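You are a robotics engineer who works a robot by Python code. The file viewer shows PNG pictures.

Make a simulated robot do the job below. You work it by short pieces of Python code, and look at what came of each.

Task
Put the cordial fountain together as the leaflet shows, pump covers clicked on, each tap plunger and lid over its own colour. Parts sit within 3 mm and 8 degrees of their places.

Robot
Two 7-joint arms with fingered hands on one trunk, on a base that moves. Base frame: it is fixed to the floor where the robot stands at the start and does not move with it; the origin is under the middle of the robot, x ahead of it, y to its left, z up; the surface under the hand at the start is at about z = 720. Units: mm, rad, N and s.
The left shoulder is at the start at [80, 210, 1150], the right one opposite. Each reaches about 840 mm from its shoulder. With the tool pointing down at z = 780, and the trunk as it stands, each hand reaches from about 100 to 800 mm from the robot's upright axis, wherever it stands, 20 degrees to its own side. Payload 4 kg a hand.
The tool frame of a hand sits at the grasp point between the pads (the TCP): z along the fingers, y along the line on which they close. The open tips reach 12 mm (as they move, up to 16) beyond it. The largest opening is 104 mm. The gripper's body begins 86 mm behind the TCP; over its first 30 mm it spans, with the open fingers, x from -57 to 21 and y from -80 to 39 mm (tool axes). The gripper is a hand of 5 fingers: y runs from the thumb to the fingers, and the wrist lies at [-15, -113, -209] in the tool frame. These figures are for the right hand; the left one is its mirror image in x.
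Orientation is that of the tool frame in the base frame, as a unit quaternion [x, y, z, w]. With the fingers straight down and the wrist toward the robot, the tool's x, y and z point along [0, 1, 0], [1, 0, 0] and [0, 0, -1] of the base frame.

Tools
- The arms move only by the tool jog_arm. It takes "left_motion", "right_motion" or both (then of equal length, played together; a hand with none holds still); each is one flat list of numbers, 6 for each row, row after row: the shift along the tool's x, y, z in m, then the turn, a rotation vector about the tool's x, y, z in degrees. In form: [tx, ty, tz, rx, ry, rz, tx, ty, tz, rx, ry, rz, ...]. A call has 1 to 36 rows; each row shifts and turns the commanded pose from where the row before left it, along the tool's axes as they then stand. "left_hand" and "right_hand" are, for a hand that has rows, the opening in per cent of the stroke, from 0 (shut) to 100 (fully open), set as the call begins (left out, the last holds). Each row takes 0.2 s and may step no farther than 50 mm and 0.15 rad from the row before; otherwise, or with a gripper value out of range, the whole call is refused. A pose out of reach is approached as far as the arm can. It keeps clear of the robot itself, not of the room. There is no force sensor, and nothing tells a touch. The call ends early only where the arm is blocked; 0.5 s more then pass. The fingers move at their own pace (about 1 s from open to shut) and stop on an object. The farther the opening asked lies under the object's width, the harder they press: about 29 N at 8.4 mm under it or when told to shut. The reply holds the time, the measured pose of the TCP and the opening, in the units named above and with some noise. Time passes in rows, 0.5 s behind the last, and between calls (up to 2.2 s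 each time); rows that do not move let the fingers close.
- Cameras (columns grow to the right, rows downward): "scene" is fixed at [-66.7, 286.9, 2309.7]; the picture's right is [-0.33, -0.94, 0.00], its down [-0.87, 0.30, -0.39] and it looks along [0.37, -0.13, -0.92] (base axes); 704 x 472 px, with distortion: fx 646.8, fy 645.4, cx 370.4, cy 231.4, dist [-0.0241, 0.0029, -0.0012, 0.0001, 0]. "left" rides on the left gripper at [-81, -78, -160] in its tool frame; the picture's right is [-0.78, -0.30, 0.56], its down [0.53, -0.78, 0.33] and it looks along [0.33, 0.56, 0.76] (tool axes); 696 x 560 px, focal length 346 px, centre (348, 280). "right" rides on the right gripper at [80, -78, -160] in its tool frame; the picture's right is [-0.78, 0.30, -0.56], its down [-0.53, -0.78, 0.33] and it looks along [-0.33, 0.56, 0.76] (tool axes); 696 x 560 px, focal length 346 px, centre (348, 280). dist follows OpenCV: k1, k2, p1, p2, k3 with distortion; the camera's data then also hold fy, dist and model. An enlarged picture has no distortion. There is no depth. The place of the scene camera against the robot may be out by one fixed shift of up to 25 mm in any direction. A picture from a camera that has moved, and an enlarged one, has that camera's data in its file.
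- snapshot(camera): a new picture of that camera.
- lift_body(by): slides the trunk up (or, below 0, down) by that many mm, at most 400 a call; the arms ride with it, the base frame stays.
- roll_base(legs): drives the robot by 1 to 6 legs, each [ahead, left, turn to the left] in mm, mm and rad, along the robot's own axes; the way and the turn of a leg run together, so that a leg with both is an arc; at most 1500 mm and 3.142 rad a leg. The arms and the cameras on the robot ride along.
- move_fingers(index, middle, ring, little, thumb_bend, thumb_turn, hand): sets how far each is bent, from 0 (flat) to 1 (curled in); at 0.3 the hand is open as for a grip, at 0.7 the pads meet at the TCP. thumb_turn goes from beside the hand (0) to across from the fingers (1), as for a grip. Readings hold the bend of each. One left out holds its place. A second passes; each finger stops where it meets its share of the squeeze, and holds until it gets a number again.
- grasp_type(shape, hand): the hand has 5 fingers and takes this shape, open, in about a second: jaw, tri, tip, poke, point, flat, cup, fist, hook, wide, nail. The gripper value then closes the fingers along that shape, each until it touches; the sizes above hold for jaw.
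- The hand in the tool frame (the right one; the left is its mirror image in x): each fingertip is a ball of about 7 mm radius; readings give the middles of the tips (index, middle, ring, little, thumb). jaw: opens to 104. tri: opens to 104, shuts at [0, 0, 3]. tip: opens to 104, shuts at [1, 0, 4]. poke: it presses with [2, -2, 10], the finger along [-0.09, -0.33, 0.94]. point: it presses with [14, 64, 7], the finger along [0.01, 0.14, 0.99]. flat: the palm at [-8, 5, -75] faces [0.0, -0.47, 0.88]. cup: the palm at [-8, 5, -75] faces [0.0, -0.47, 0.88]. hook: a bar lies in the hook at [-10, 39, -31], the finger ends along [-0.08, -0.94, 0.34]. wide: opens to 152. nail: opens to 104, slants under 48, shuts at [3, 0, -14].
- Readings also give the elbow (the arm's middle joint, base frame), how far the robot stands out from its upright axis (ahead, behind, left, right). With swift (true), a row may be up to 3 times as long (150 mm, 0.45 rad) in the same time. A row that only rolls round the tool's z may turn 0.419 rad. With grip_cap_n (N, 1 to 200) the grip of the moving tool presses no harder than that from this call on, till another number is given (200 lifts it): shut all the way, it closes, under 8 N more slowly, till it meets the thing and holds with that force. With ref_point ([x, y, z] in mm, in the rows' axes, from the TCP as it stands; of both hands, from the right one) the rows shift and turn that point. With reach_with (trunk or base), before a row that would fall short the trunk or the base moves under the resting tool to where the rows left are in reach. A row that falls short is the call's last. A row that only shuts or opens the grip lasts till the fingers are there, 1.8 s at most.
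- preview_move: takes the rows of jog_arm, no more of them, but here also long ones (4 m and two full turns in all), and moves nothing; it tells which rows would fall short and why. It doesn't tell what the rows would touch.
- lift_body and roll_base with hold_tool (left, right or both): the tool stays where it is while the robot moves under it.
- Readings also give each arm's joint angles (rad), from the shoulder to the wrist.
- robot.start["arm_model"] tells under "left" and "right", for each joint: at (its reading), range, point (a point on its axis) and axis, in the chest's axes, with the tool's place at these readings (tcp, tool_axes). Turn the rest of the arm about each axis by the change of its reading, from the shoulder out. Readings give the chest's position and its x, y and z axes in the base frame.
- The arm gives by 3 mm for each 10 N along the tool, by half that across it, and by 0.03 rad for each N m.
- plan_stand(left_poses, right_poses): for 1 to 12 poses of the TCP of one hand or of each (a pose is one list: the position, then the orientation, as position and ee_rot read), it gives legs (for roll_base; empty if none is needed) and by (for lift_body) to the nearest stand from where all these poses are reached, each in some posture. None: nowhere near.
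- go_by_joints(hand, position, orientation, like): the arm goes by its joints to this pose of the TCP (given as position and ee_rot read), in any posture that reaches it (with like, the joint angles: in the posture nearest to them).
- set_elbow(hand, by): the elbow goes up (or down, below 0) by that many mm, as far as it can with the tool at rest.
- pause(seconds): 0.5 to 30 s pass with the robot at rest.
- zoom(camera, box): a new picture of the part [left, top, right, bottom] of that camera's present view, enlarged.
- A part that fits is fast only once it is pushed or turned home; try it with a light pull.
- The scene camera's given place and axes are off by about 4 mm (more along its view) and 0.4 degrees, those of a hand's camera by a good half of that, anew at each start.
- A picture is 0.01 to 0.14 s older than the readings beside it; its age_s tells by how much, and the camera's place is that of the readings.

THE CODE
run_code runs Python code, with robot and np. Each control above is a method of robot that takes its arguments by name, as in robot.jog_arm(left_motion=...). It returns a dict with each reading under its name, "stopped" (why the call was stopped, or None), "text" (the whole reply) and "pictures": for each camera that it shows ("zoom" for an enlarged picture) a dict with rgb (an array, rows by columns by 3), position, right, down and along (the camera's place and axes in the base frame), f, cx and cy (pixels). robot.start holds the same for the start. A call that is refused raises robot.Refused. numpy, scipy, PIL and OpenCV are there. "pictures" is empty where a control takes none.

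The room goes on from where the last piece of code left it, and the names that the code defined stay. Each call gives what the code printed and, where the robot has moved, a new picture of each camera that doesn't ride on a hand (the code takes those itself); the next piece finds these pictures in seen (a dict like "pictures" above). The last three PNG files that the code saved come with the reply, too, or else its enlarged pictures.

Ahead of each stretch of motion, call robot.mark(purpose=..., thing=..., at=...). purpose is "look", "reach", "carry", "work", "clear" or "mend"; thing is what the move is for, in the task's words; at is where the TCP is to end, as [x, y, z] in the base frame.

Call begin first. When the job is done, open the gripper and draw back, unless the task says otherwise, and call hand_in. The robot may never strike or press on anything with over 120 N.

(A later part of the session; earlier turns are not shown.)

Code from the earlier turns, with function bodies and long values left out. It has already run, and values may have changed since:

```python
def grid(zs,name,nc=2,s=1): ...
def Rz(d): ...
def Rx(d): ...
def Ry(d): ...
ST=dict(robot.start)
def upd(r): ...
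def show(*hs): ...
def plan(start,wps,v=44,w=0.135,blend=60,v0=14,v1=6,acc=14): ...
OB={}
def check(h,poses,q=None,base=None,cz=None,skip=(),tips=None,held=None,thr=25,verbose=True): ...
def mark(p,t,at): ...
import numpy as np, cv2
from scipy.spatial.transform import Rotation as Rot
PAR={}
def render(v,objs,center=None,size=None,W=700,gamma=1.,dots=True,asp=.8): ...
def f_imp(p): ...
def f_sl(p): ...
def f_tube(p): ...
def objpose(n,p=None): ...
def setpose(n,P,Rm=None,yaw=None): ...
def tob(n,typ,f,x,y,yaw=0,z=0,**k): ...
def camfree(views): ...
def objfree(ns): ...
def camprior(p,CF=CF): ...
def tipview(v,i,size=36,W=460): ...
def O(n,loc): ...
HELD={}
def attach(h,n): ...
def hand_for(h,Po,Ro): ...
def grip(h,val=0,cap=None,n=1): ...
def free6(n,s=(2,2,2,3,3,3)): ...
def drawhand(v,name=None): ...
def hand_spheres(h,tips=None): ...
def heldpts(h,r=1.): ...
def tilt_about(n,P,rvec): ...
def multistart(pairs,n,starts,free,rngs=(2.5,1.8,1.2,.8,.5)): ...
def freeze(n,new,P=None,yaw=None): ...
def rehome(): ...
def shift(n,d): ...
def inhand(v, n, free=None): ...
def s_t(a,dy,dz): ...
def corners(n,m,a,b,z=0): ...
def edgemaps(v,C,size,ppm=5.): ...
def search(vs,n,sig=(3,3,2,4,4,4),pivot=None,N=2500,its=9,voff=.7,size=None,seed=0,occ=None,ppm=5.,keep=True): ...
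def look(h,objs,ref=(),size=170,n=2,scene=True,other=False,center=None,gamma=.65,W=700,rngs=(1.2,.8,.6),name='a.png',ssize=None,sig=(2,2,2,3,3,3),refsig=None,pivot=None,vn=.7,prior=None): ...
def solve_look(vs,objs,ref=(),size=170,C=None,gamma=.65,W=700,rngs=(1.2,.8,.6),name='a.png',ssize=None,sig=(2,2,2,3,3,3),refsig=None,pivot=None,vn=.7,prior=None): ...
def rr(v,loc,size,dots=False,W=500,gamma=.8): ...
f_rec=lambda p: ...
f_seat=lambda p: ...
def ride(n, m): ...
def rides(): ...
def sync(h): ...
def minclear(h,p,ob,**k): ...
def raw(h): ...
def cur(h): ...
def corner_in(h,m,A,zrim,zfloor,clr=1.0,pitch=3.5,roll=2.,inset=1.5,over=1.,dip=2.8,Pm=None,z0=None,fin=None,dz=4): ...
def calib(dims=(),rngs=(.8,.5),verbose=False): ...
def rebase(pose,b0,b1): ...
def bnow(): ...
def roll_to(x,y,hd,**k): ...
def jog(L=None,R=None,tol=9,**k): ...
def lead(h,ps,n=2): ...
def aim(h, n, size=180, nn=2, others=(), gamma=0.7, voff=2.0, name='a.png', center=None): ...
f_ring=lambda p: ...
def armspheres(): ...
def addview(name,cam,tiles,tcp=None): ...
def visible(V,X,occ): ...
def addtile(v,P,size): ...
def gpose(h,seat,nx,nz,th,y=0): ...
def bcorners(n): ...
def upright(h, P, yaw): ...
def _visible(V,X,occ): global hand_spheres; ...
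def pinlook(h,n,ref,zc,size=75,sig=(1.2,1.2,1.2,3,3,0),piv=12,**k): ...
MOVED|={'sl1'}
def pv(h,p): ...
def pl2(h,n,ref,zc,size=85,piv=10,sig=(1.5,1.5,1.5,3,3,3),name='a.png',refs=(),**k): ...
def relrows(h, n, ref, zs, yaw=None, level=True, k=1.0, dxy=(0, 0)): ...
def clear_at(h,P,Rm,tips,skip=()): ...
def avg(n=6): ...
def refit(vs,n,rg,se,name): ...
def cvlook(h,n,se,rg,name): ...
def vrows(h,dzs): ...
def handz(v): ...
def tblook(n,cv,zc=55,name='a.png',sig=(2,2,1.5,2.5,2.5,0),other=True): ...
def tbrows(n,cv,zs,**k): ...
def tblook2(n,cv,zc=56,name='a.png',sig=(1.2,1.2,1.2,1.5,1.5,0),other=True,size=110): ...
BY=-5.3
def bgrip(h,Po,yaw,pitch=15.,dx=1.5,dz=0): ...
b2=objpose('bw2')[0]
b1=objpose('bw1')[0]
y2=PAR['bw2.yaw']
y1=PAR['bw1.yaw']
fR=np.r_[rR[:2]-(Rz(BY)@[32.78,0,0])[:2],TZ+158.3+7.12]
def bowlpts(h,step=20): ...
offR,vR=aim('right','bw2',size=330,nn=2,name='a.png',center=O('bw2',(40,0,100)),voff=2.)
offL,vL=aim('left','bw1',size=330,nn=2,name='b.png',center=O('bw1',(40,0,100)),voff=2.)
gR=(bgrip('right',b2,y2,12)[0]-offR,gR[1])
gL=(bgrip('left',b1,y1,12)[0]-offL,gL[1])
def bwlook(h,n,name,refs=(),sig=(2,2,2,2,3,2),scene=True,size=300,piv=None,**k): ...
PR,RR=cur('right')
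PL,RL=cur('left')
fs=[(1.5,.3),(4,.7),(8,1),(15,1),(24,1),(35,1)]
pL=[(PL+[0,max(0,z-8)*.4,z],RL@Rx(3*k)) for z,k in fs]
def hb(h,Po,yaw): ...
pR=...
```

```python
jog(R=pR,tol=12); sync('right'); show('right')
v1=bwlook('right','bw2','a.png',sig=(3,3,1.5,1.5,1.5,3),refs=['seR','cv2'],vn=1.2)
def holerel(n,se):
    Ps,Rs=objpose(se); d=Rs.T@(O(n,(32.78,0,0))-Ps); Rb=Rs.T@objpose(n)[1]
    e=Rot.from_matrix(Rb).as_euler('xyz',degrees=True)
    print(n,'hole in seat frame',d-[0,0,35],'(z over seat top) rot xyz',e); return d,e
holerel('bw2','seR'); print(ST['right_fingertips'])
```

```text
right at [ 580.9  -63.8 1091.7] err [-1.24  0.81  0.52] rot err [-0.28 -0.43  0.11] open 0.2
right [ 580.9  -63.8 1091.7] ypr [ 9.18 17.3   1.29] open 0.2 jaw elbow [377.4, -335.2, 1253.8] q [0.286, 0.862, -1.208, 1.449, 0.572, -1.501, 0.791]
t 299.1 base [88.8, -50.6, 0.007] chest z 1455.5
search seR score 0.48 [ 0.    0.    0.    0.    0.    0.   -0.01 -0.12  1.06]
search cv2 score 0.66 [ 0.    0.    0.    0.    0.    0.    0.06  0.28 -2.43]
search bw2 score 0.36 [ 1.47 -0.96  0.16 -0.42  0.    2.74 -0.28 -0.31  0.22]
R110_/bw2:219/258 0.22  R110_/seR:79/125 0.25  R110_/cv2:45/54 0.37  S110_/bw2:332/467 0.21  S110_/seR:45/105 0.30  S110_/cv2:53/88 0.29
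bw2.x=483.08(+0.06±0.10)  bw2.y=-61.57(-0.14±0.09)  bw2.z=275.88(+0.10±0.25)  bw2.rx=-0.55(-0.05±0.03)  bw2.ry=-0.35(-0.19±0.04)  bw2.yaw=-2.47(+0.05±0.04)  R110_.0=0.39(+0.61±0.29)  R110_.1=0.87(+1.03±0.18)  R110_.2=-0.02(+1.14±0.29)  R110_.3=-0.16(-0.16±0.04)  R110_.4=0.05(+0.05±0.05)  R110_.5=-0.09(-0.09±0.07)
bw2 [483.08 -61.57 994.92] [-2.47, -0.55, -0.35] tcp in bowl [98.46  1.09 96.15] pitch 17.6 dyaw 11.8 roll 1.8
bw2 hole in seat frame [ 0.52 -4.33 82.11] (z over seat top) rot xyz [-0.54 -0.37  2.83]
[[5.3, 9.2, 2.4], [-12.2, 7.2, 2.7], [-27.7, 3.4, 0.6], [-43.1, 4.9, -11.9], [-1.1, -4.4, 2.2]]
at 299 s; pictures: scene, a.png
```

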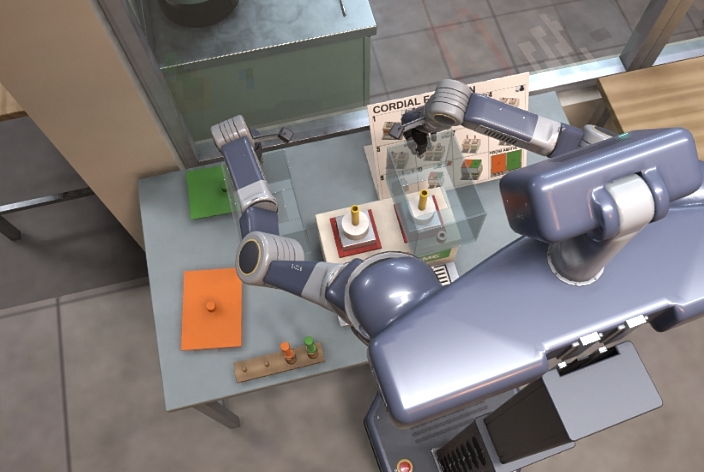

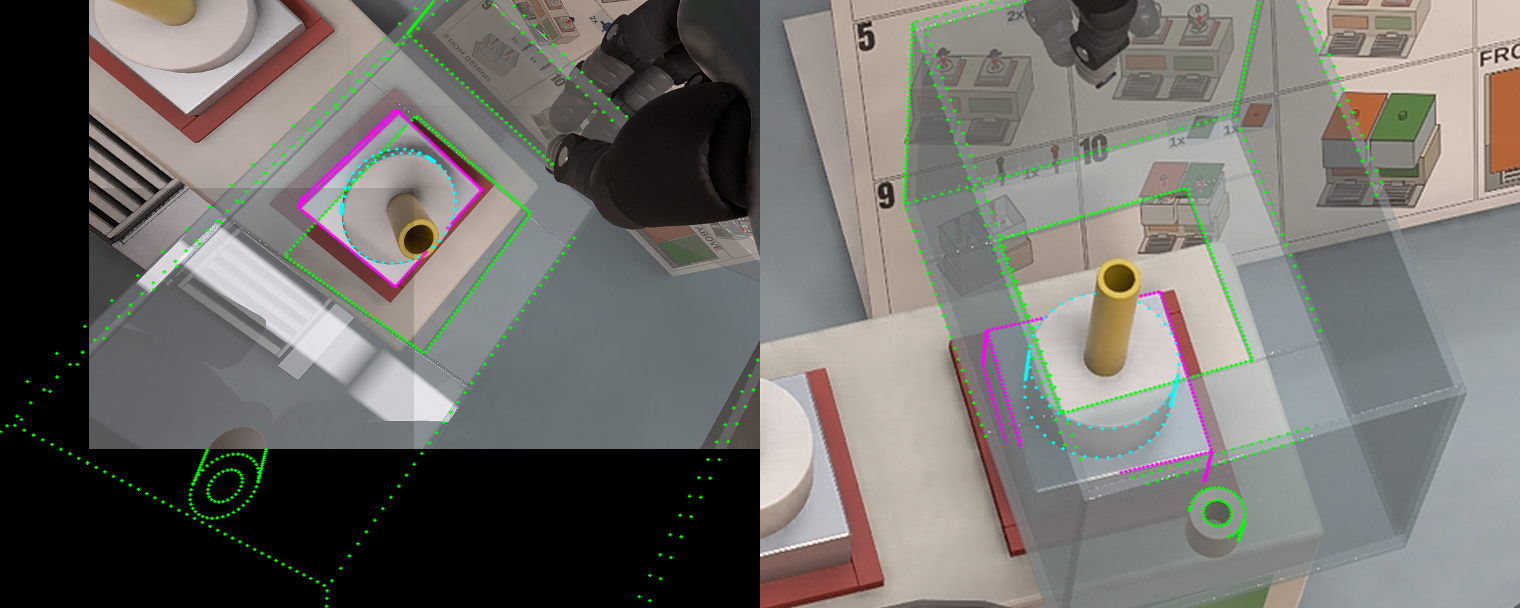

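```python
def bpose(h,se,z,dxy=(0,0),dyaw=0):
    Ps,Rs=objpose(se); Ro=Rs@Rz(dyaw); return hand_for(h,Ps+Rs@[dxy[0],dxy[1],35+z]-Ro@[32.78,0,0],Ro)
pR=plan(cur('right'),[(*bpose('right','seR',50),10),bpose('right','seR',6.5)],v=18,v0=8,v1=3,acc=6)
jog(R=pR); sync('right')
def bwlook2(h,n,se,cv,name='a.png',sig=(1.5,1.5,1.2,1,1,1.5),scene=True):
    vs=look(h,[n],[se,cv],size=270,n=2,scene=scene,sig=sig,name='c.png',center=O(n,(15,0,35)),ssize=300,pivot=O(n,(70,0,40)),vn=1.1,gamma=.75,W=760,rngs=(1.1,.8,.55))
    attach(h,n); t,r=HELD[h][1:]; print('pitch',round(np.degrees(np.arcsin(-r[1,2])),1),'dyaw',round(np.degrees(np.arctan2(r[1,1],r[1,0])),1)); holerel(n,se)
    grid([render(v,o,W=620,gamma=.7,center=O(se,(0,0,35)),size=150) for o in([n,se],[]) for v in vs],name,nc=len(vs)); return vs
v1=bwlook2('right','bw2','seR','cv2')
```

```text
right at [ 580.5  -64.1 1016.5] err [-0.71 -0.49  0.83] rot err [ 0.2  -0.13  0.21] open 0.1
search seR score 0.44 [0.   0.   0.   0.   0.   0.   0.47 0.69 0.3 ]
search cv2 score 0.74 [0.   0.   0.   0.   0.   0.   0.07 0.17 0.11]
search bw2 score 0.36 [-0.48  0.04  0.24  1.36  0.37  3.69 -0.06 -0.3   0.15]
R111_/bw2:194/218 0.21  R111_/seR:65/127 0.24  R111_/cv2:67/68 0.20  S111_/bw2:226/349 0.20  S111_/seR:46/103 0.29  S111_/cv2:67/88 0.29
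bw2.x=481.34(-0.06±0.09)  bw2.y=-59.46(+0.16±0.09)  bw2.z=201.84(-0.20±0.22)  bw2.rx=1.48(+0.06±0.04)  bw2.ry=0.42(+0.05±0.05)  bw2.yaw=-1.63(-0.09±0.06)  R111_.0=0.73(+0.25±0.30)  R111_.1=0.28(-0.28±0.22)  R111_.2=0.50(-0.06±0.29)  R111_.3=0.08(+0.08±0.05)  R111_.4=0.06(+0.06±0.07)  R111_.5=-0.07(-0.07±0.08)
pitch 17.3 dyaw 7.8
bw2 hole in seat frame [-1.43 -1.91  7.6 ] (z over seat top) rot xyz [1.47 0.46 3.67]
at 301 s; pictures: scene, c.png, a.png
```

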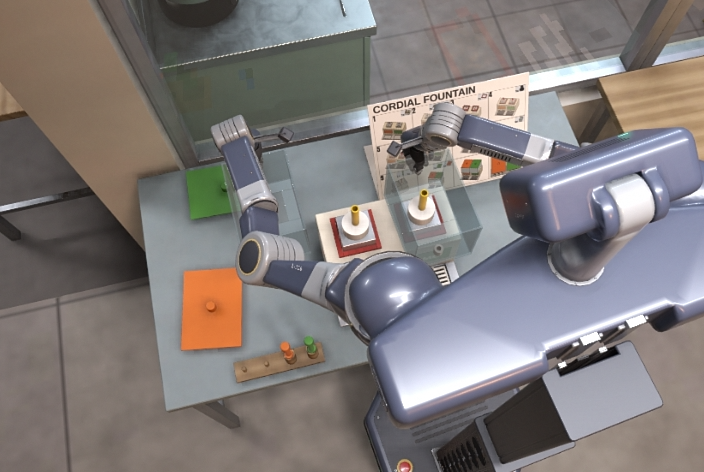

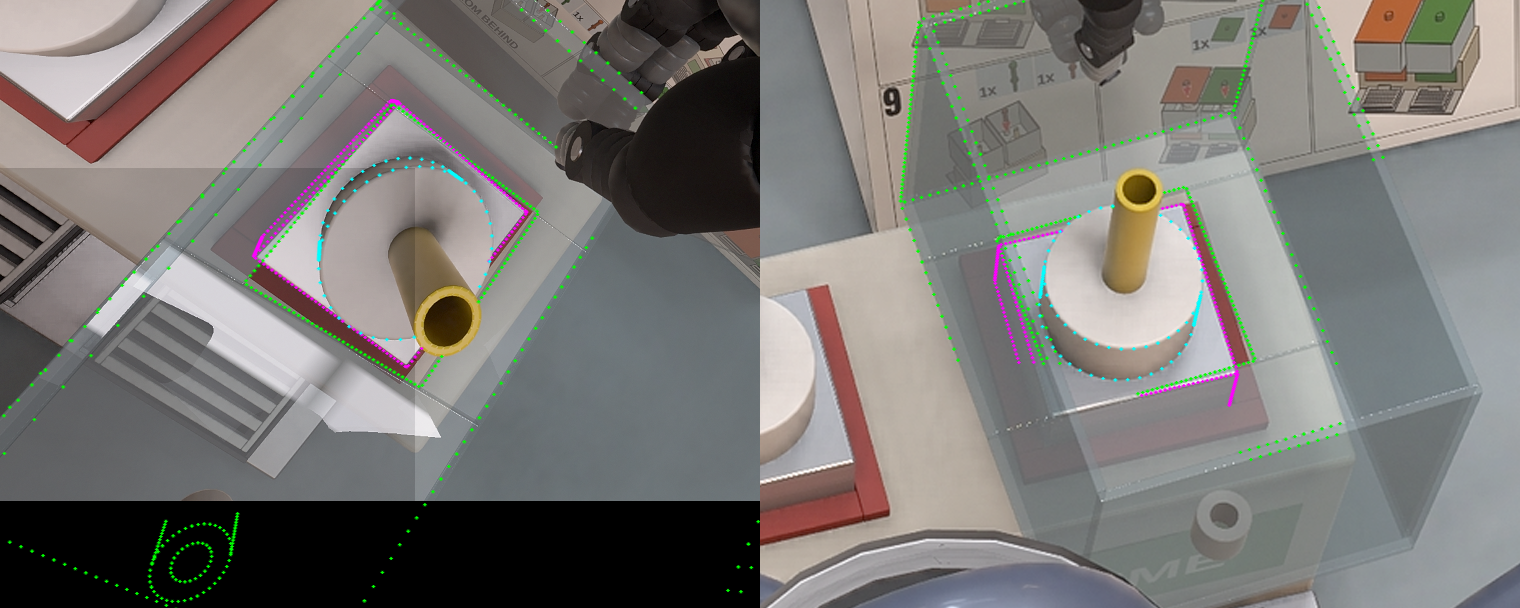

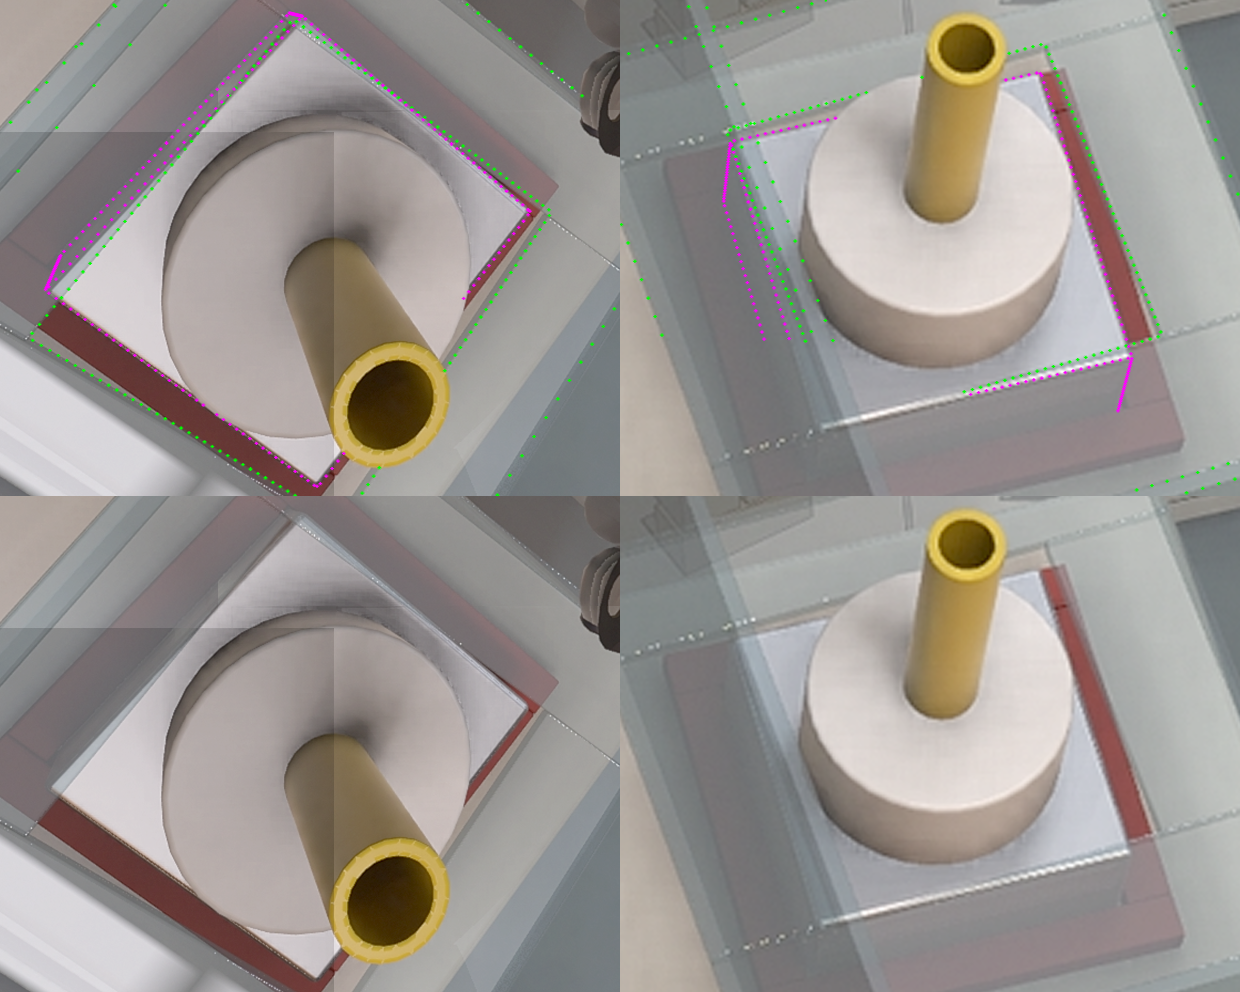

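```python
v1=bwlook2('right','bw2','seR','cv2',sig=(1.5,2,1.2,1,1,2.5))
v2=bwlook('left','bw1','b.png',sig=(1.5,1.5,1.5,1,1.5,2),scene=False)
```

```text
search seR score 0.44 [0.   0.   0.   0.   0.   0.   0.53 0.64 0.5 ]
search cv2 score 0.72 [ 0.    0.    0.    0.    0.    0.   -0.03  0.2   0.34]
search bw2 score 0.39 [-0.25  0.04  0.49 -0.05  0.06  0.01 -0.09 -0.22  0.1 ]
R112_/bw2:191/218 0.22  R112_/seR:67/127 0.27  R112_/cv2:65/67 0.20  S112_/bw2:229/349 0.20  S112_/seR:44/103 0.27  S112_/cv2:56/88 0.28
bw2.x=481.27(+0.23±0.09)  bw2.y=-59.46(+0.01±0.09)  bw2.z=201.96(-0.45±0.22)  bw2.rx=1.48(+0.05±0.04)  bw2.ry=0.44(-0.04±0.05)  bw2.yaw=-1.66(-0.04±0.06)  R112_.0=0.67(+0.27±0.31)  R112_.1=0.26(-0.37±0.22)  R112_.2=0.75(-0.19±0.30)  R112_.3=0.08(+0.08±0.05)  R112_.4=0.06(+0.06±0.07)  R112_.5=-0.05(-0.05±0.08)
pitch 17.2 dyaw 7.8
bw2 hole in seat frame [-1.5  -1.93  7.7 ] (z over seat top) rot xyz [1.46 0.48 3.64]
search bw1 score 0.33 [-0.22  1.39  0.33 -0.25  0.72 -1.41]
L113_/bw1:214/271 0.13
bw1.x=615.40(+0.03±0.08)  bw1.y=283.68(+0.09±0.09)  bw1.z=182.73(+0.01±0.17)  bw1.rx=0.15(+0.02±0.05)  bw1.ry=-1.07(-0.05±0.07)  bw1.yaw=-3.56(-0.01±0.07)
bw1 [615.4  283.68 901.77] [-3.56, 0.15, -1.07] tcp in bowl [101.25   0.05  92.97] pitch 16.0 dyaw -8.4 roll -0.4
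at 301 s; pictures: c.png, a.png, b.png
```

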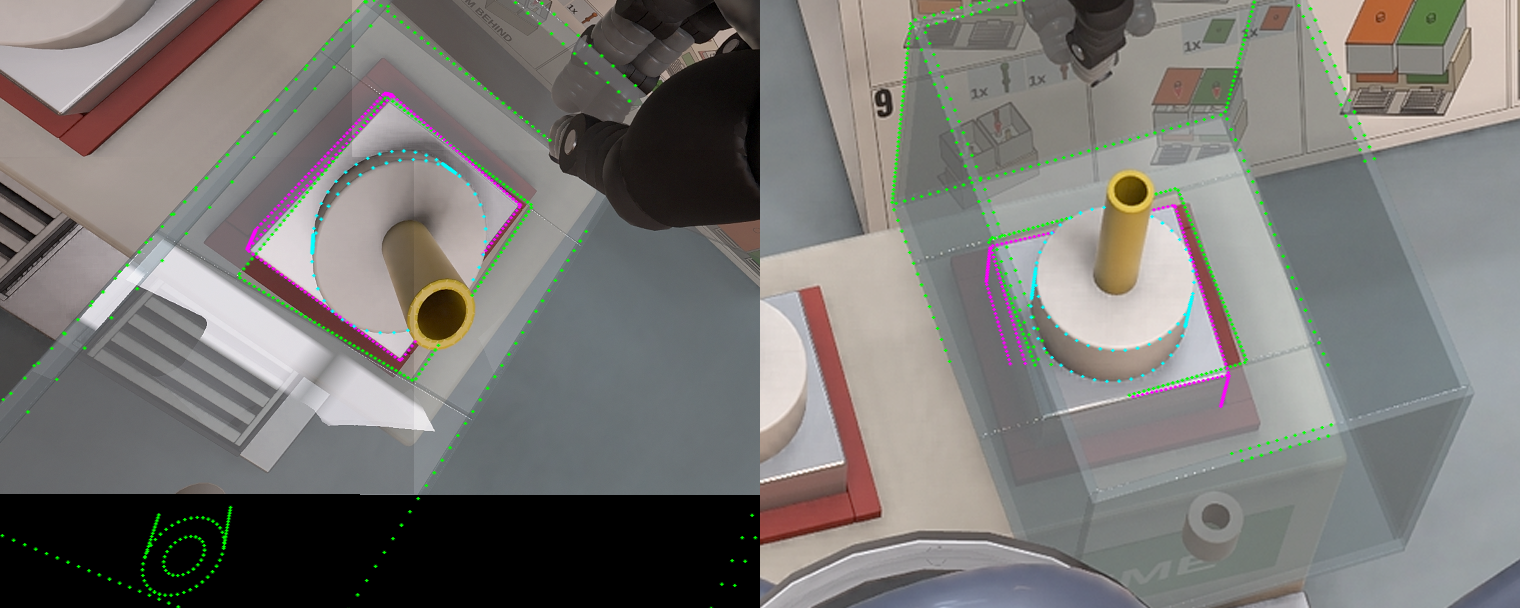

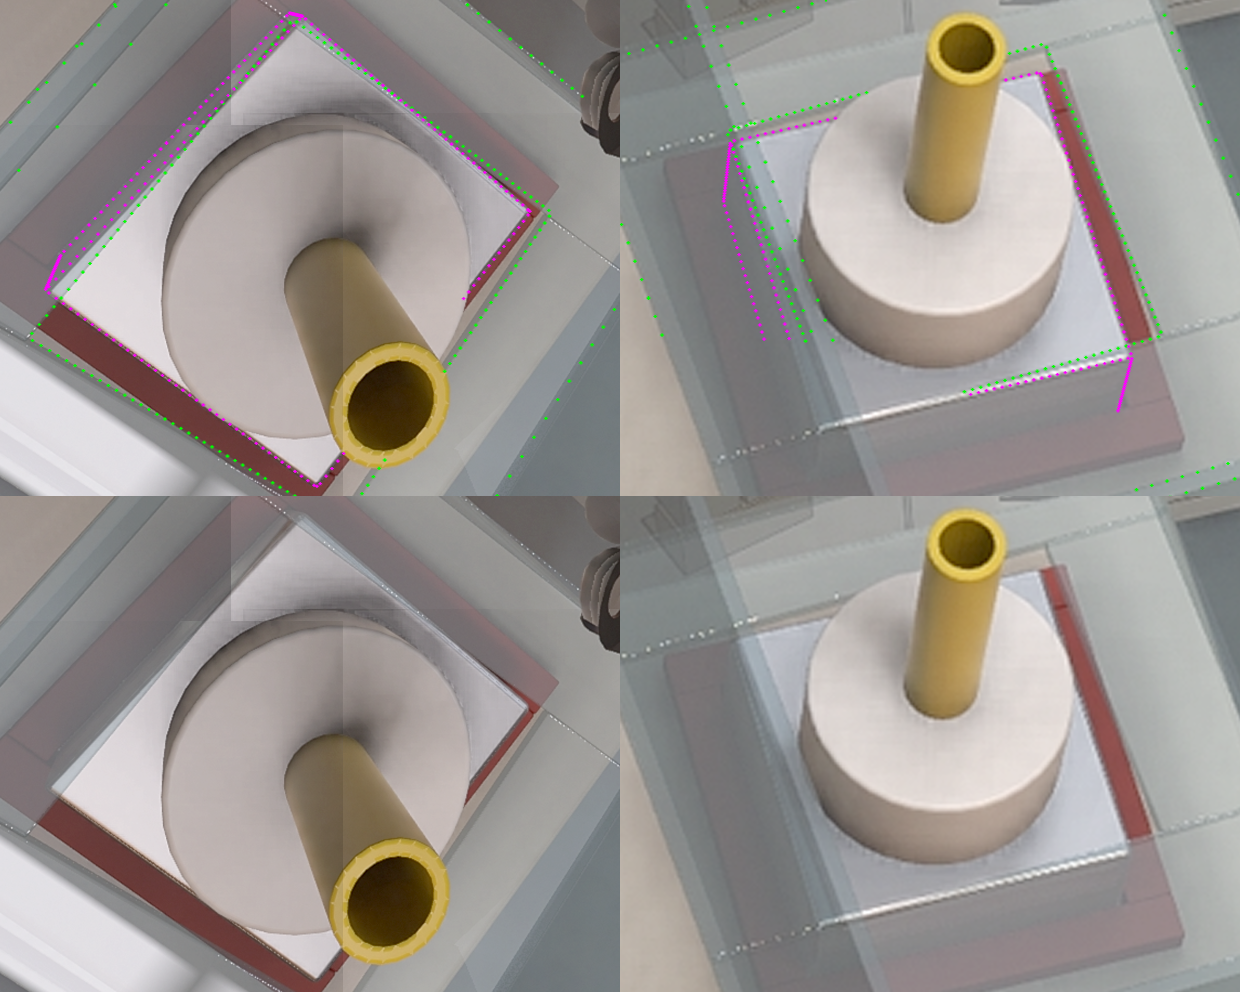

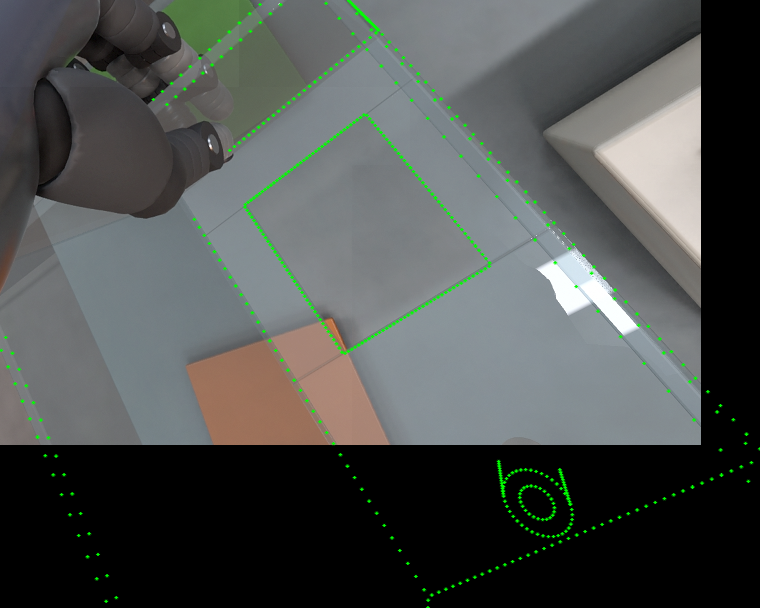

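```python
sync('right')
e=bpose('right','seR',3.0)
pR=plan(cur('right'),[e],v=2.2,w=.016,v0=1.2,v1=.8,acc=1)
print(len(pR))
jog(R=pR); sync('right')
v1=bwlook2('right','bw2','seR','cv2',sig=(1.5,2,1.2,1,1,2.5)); print(ST['right_fingertips'])
```

```text
6
right at [ 582.8  -62.9 1012.1] err [ 1.58  1.11 -0.27] rot err [ 0.3   0.17 -0.05] open 0.2
search seR score 0.50 [0.   0.   0.   0.   0.   0.   0.23 0.54 1.49]
search cv2 score 0.73 [0.   0.   0.   0.   0.   0.   0.08 0.34 0.31]
search bw2 score 0.38 [-1.12 -0.59  0.24 -0.13  0.02 -0.11  0.1  -0.63  0.04]
R114_/bw2:188/212 0.19  R114_/seR:79/122 0.22  R114_/cv2:77/82 0.26  S114_/bw2:235/355 0.22  S114_/seR:50/105 0.26  S114_/cv2:65/88 0.29
bw2.x=483.02(-0.42±0.09)  bw2.y=-54.39(+0.44±0.09)  bw2.z=197.60(+0.53±0.25)  bw2.rx=0.12(+0.14±0.04)  bw2.ry=0.11(+0.03±0.07)  bw2.yaw=-5.43(-0.00±0.06)  R114_.0=0.48(+0.07±0.31)  R114_.1=-0.11(-0.36±0.22)  R114_.2=1.50(-0.34±0.30)  R114_.3=0.17(+0.17±0.05)  R114_.4=0.08(+0.08±0.07)  R114_.5=0.06(+0.06±0.07)
pitch 17.2 dyaw 7.9
bw2 hole in seat frame [-0.16  1.12  3.55] (z over seat top) rot xyz [ 0.11  0.12 -0.13]
[[5.3, 9.2, 2.4], [-9.9, 7.8, 3.8], [-28.4, 3.9, 0.7], [-43.1, 4.9, -11.9], [-1.0, -6.1, 1.8]]
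at 302 s; pictures: scene, c.png, a.png
```

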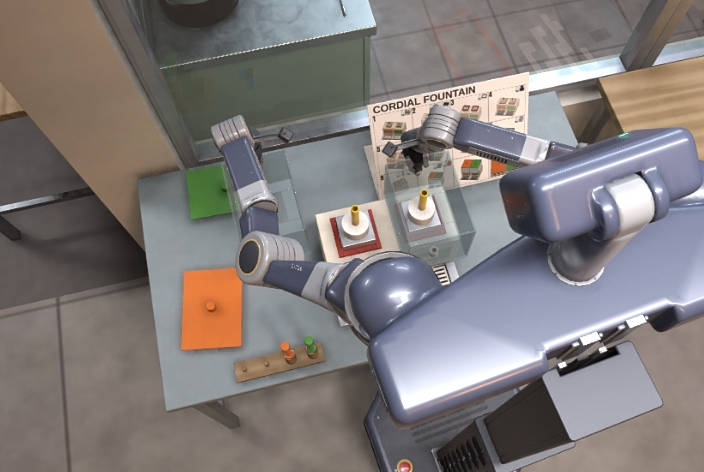

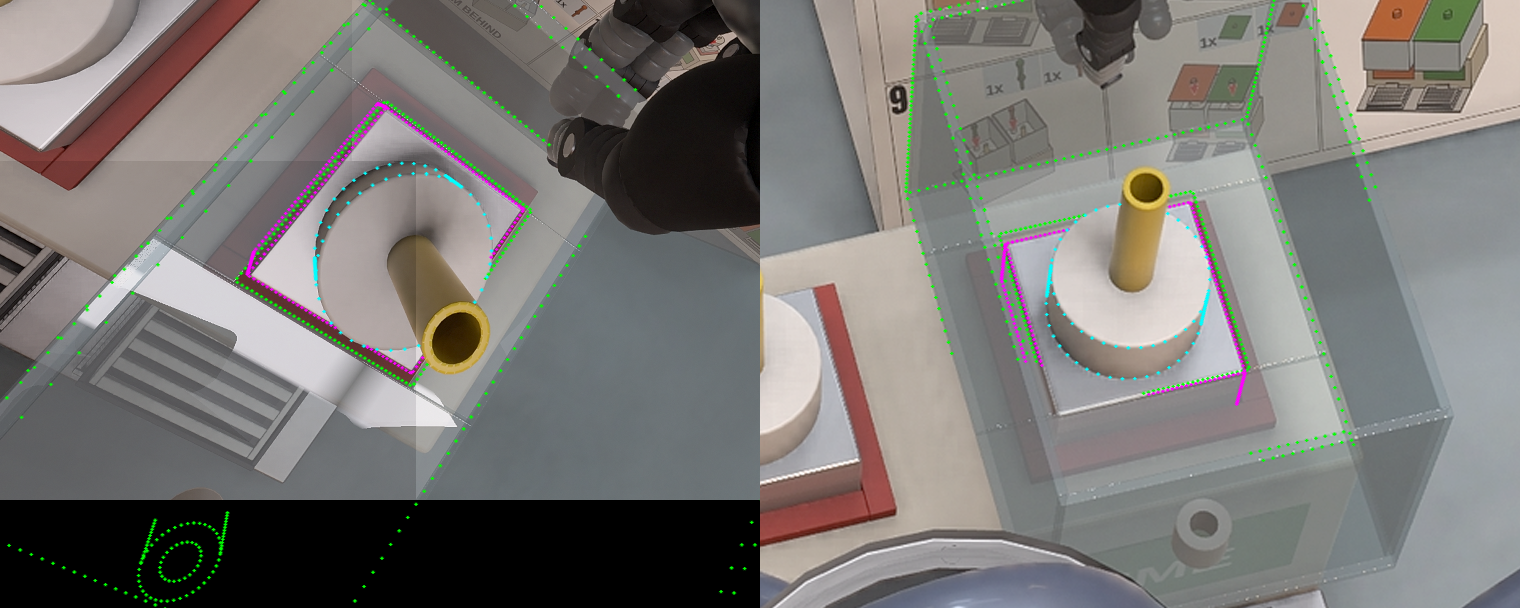

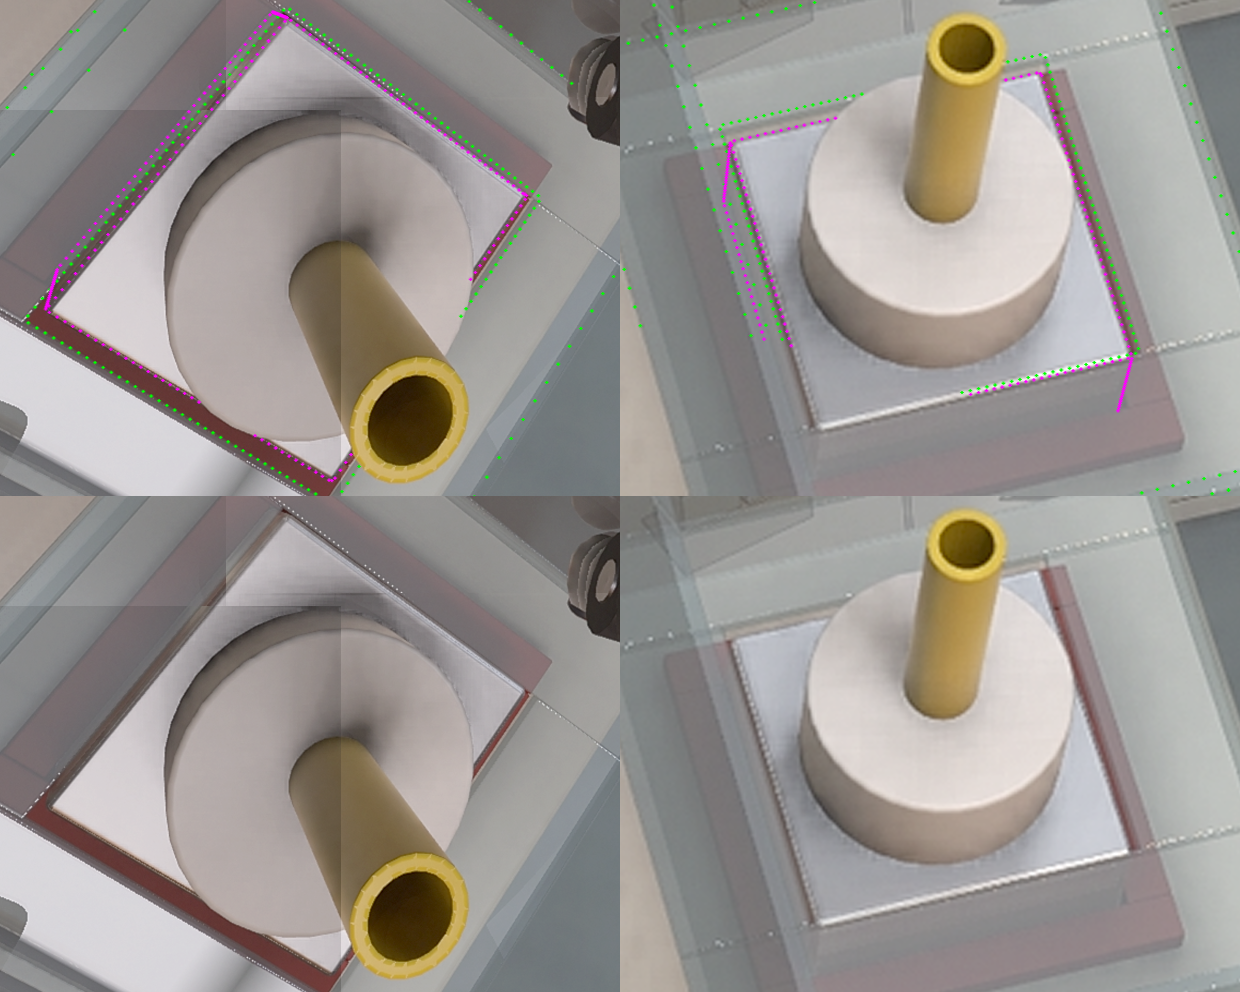

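```python
pR=[bpose('right','seR',z,dxy=(0,.1)) for z in(2.6,1.4,0,-1.5,-3.5,-6,-8.5)]
jog(R=pR); sync('right')
v1=bwlook2('right','bw2','seR','cv2',sig=(1.5,1.5,3,1.5,1.5,1.5)); print(ST['right_fingertips'])
```

```text
right at [ 582.1  -63.9 1000.5] err [-0.6  -0.32  0.32] rot err [ 0.12  0.11 -0.13] open 0.2
search seR score 0.49 [0.   0.   0.   0.   0.   0.   1.1  1.37 0.75]
search cv2 score 0.73 [ 0.    0.    0.    0.    0.    0.    0.52 -0.69  0.18]
search bw2 score 0.41 [ 0.8   0.36 -0.42 -0.61  0.06 -0.69 -0.28 -0.29  0.47]
R115_/bw2:155/196 0.19  R115_/seR:92/121 0.23  R115_/cv2:79/81 0.26  S115_/bw2:233/335 0.18  S115_/seR:39/104 0.22  S115_/cv2:64/88 0.29
bw2.x=483.46(+0.02±0.11)  bw2.y=-55.05(+0.04±0.09)  bw2.z=184.65(-0.59±0.26)  bw2.rx=-0.66(+0.03±0.04)  bw2.ry=-0.06(-0.05±0.06)  bw2.yaw=-6.08(-0.04±0.06)  R115_.0=1.45(+0.11±0.31)  R115_.1=-0.08(-0.47±0.22)  R115_.2=0.35(-1.06±0.29)  R115_.3=0.09(+0.09±0.05)  R115_.4=0.08(+0.08±0.07)  R115_.5=0.01(+0.01±0.07)
pitch 17.1 dyaw 8.8
bw2 hole in seat frame [ 0.34  0.13 -9.26] (z over seat top) rot xyz [-0.65 -0.13 -0.78]
[[5.3, 9.2, 2.4], [-9.9, 7.8, 3.8], [-27.3, 3.9, 1.0], [-43.1, 4.9, -11.9], [0.5, -6.1, 2.7]]
at 304 s; pictures: scene, c.png, a.png
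```

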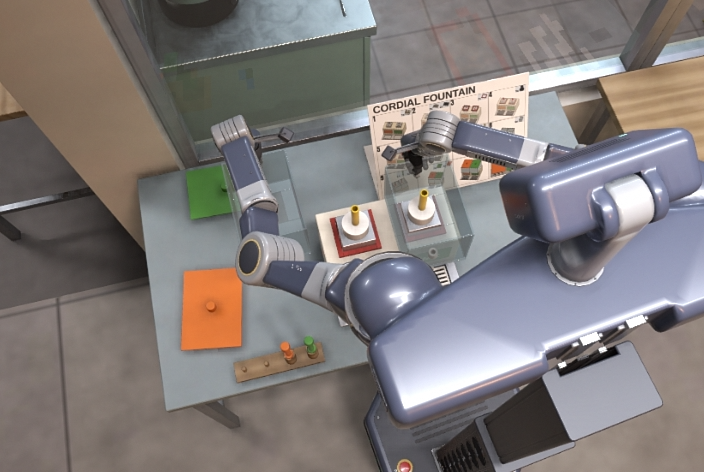

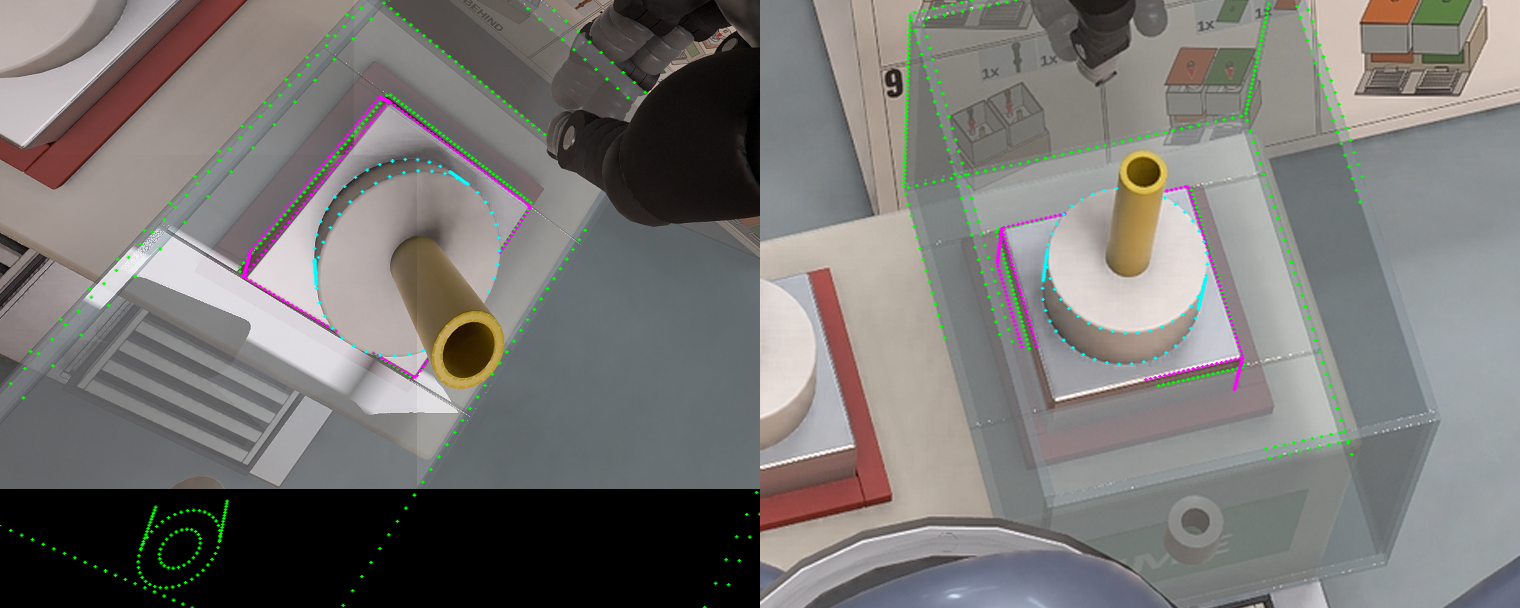

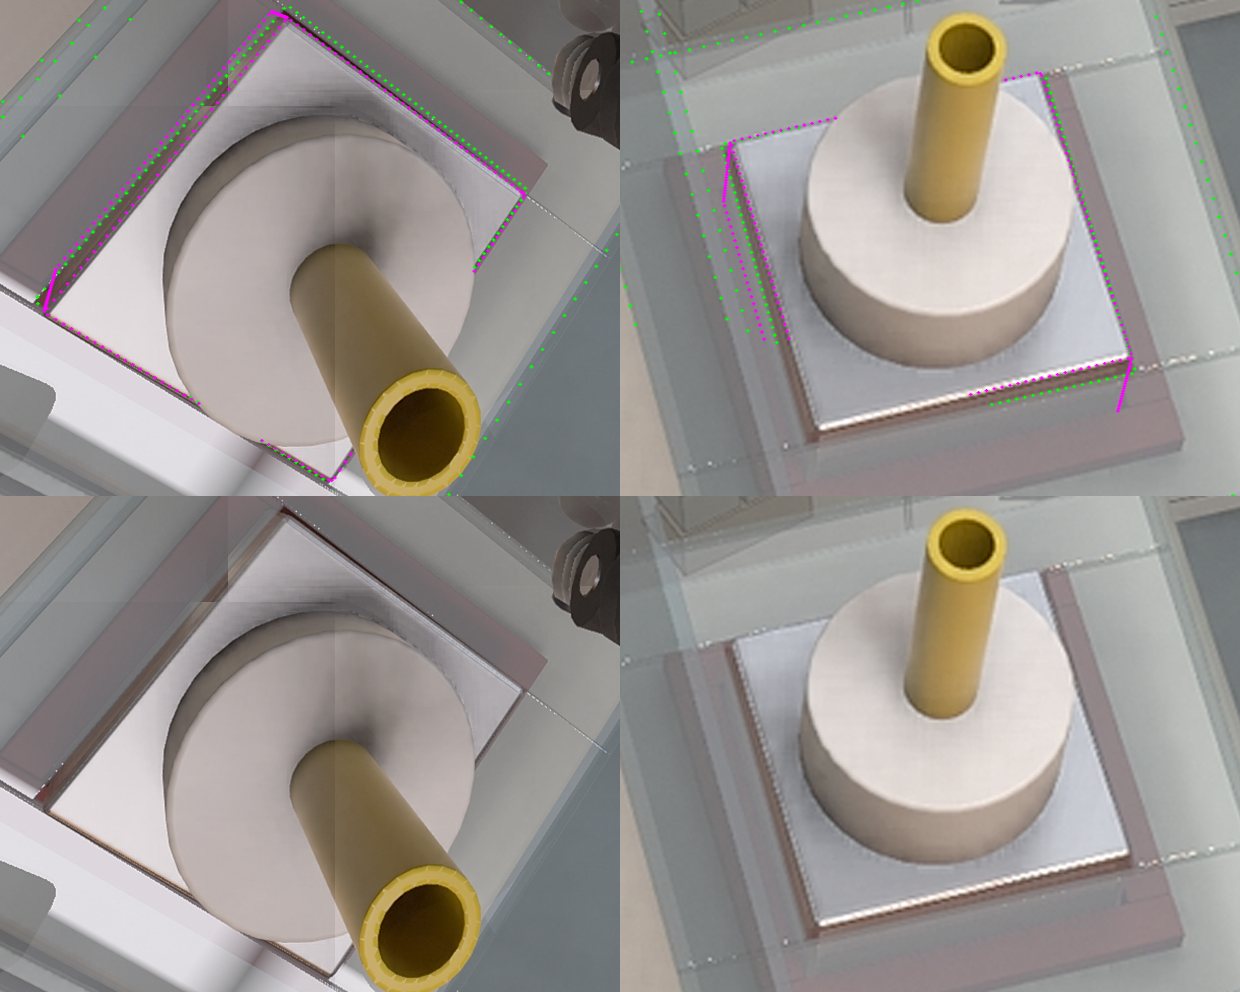

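```python
pR=[bpose('right','seR',z) for z in(-13,-18,-23,-26.5,-28.3,-29.2)]
jog(R=pR); sync('right')
v1=bwlook2('right','bw2','seR','cv2',sig=(1.2,1.2,1.5,1,1.5,1.2)); print(ST['right_fingertips'])
```

```text
right at [582.  -64.4 982. ] err [ 0.06 -0.19  1.58] rot err [-0.66 -0.06 -0.78] open 0.1
search seR score 0.59 [ 0.    0.    0.    0.    0.    0.   -1.11  0.19 -1.17]
search cv2 score 0.71 [ 0.    0.    0.    0.    0.    0.   -0.16  0.22 -0.02]
search bw2 score 0.39 [ 0.14 -0.29  0.96 -0.05 -0.09 -0.73  0.11 -0.13  0.08]
R116_/bw2:128/172 0.21  R116_/seR:111/120 0.13  R116_/cv2:72/80 0.26  S116_/bw2:217/299 0.18  S116_/seR:56/105 0.24  S116_/cv2:65/88 0.29
bw2.x=483.32(-0.07±0.17)  bw2.y=-55.07(+0.08±0.10)  bw2.z=167.50(+0.25±0.33)  bw2.rx=-0.04(+0.01±0.04)  bw2.ry=-0.07(+0.00±0.07)  bw2.yaw=-6.12(-0.06±0.06)  R116_.0=-1.13(+0.02±0.31)  R116_.1=0.09(-0.19±0.22)  R116_.2=-1.05(+0.07±0.27)  R116_.3=0.04(+0.04±0.05)  R116_.4=-0.00(-0.00±0.07)  R116_.5=-0.00(-0.00±0.07)
pitch 17.2 dyaw 9.6
bw2 hole in seat frame [  0.2    0.08 -26.44] (z over seat top) rot xyz [-0.03 -0.07 -0.82]
[[5.3, 9.2, 2.4], [-11.4, 6.6, 3.3], [-27.9, 3.3, 0.3], [-43.1, 4.9, -11.9], [0.5, -6.1, 2.7]]
at 305 s; pictures: scene, c.png, a.png
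```

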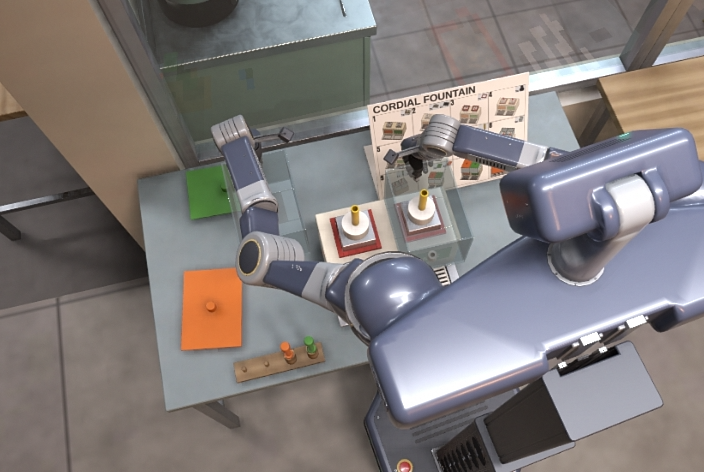

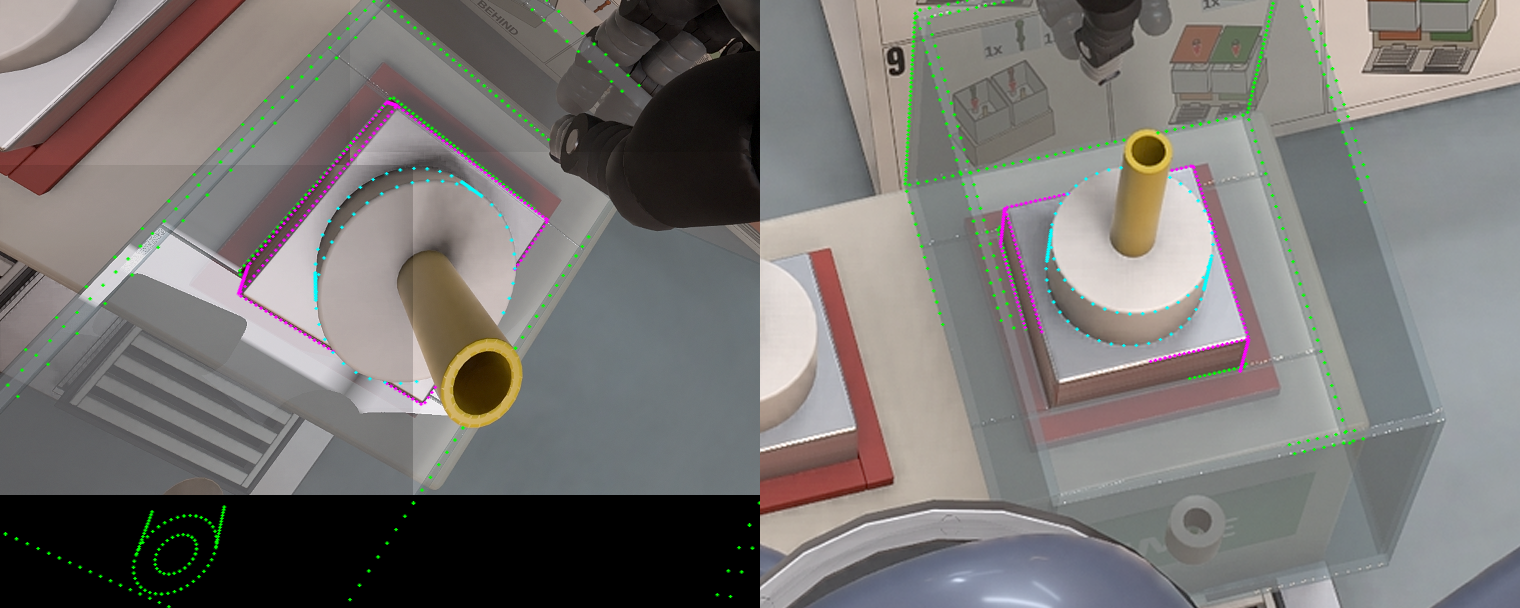

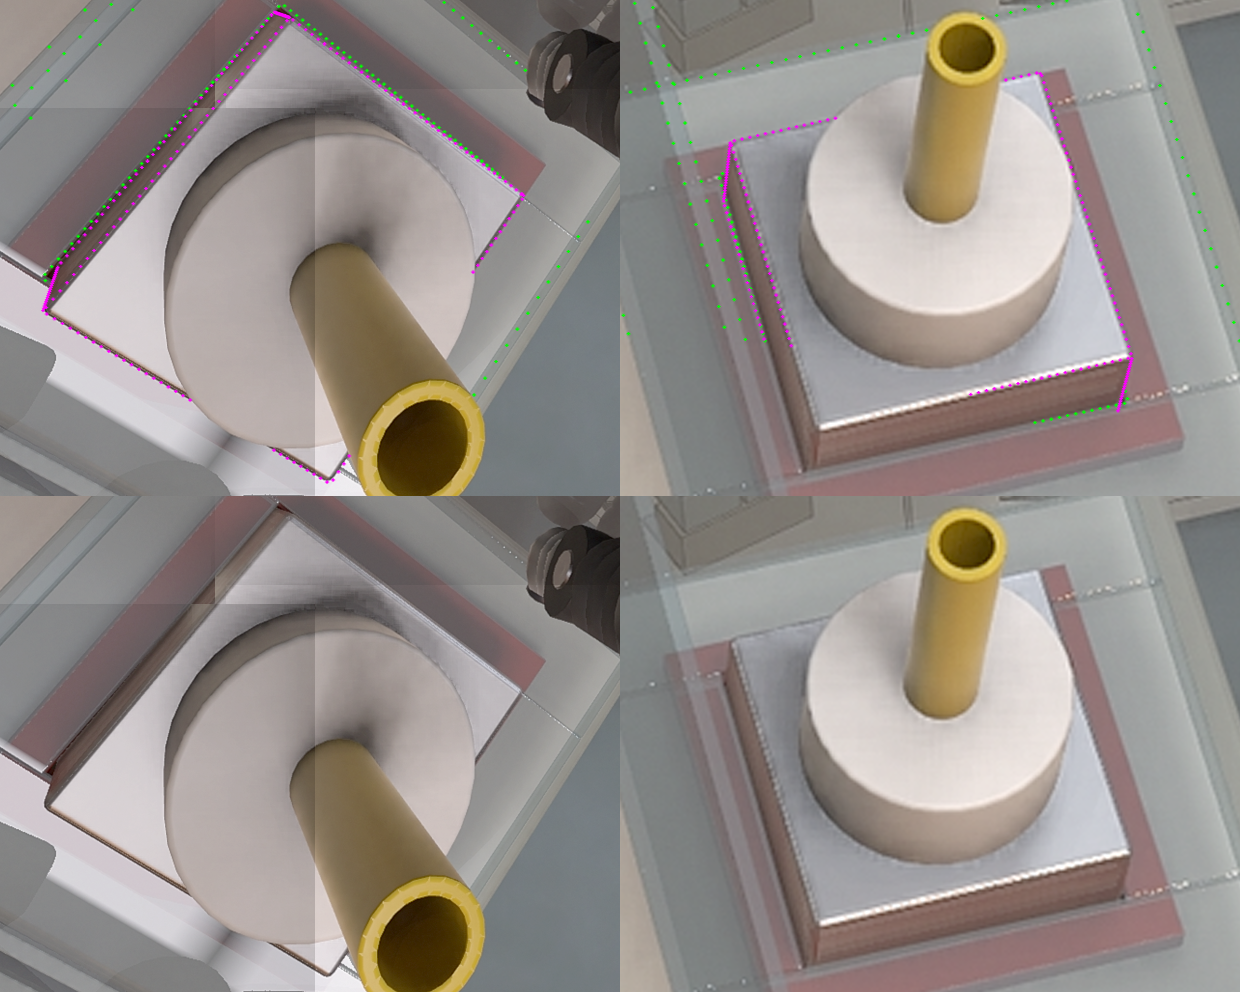

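```python
P,Rm=cur('right'); Hc=O('bw2',(32.78,0,0))
pR=[(Hc+Rz(a)@(P-Hc)+[0,0,dz],Rz(a)@Rm) for a,dz in((.4,.8),(.8,1.2),(.8,1.2))]
jog(R=pR)
mark('clear','bowl',cur('right')[0]+[0,0,100])
grip('right',45); HELD.pop('right')
def bwrest(h,n,se,cv,name='a.png',sig=(1.2,1.2,1,.7,.7,1.2),scene=True,other=False):
    vs=look(h,[n],[se,cv],size=270,n=2,scene=scene,other=other,sig=sig,name=name,center=O(n,(15,0,35)),ssize=330,pivot=O(n,(32,0,0)),vn=1.1,gamma=.75,W=700,rngs=(1.1,.8,.55)); holerel(n,se); return vs
v1=bwrest('right','bw2','seR','cv2'); show('right')
```

```text
right at [581.9 -64.  982.1] err [-0.18 -0.52 -1.1 ] rot err [-0.   0.  -0.8] open 0.1
right open 45.6 tips [[6.1, 30.1, 4.0], [-11.0, 29.9, 3.2], [-26.4, 31.9, -0.2], [-43.2, 33.4, -12.1], [-0.2, -31.6, 2.8]] at [580.9 -63.2 982.1]
search seR score 0.57 [ 0.    0.    0.    0.    0.    0.   -0.04  0.19 -0.23]
search cv2 score 0.73 [ 0.    0.    0.    0.    0.    0.   -0.64 -0.08 -0.73]
search bw2 score 0.38 [-1.83  0.43  0.26  0.04  0.38  0.38  0.07  0.11 -0.05]
R117_/bw2:110/158 0.17  R117_/seR:105/112 0.21  R117_/cv2:80/81 0.27  S117_/bw2:224/295 0.19  S117_/seR:68/105 0.30  S117_/cv2:69/88 0.30
bw2.x=482.03(+0.56±0.17)  bw2.y=-54.91(-0.06±0.11)  bw2.z=167.45(-0.52±0.34)  bw2.rx=0.01(+0.01±0.04)  bw2.ry=0.29(-0.03±0.05)  bw2.yaw=-5.88(-0.13±0.06)  R117_.0=-0.44(+0.16±0.34)  R117_.1=0.47(+0.25±0.22)  R117_.2=-0.70(+0.32±0.29)  R117_.3=-0.04(-0.04±0.05)  R117_.4=-0.06(-0.06±0.08)  R117_.5=-0.03(-0.03±0.08)
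bw2 hole in seat frame [ -1.1    0.26 -26.69] (z over seat top) rot xyz [-0.02  0.29 -0.58]
right [580.9 -63.2 982.1] ypr [ 4.16 17.19  0.96] open 45.6 jaw elbow [351.2, -324.2, 1223.3] q [0.26, 0.716, -1.279, 1.222, 0.433, -1.241, 0.855]
t 307.7 base [88.8, -50.6, 0.007] chest z 1456.1
at 308 s; pictures: scene, a.png
```

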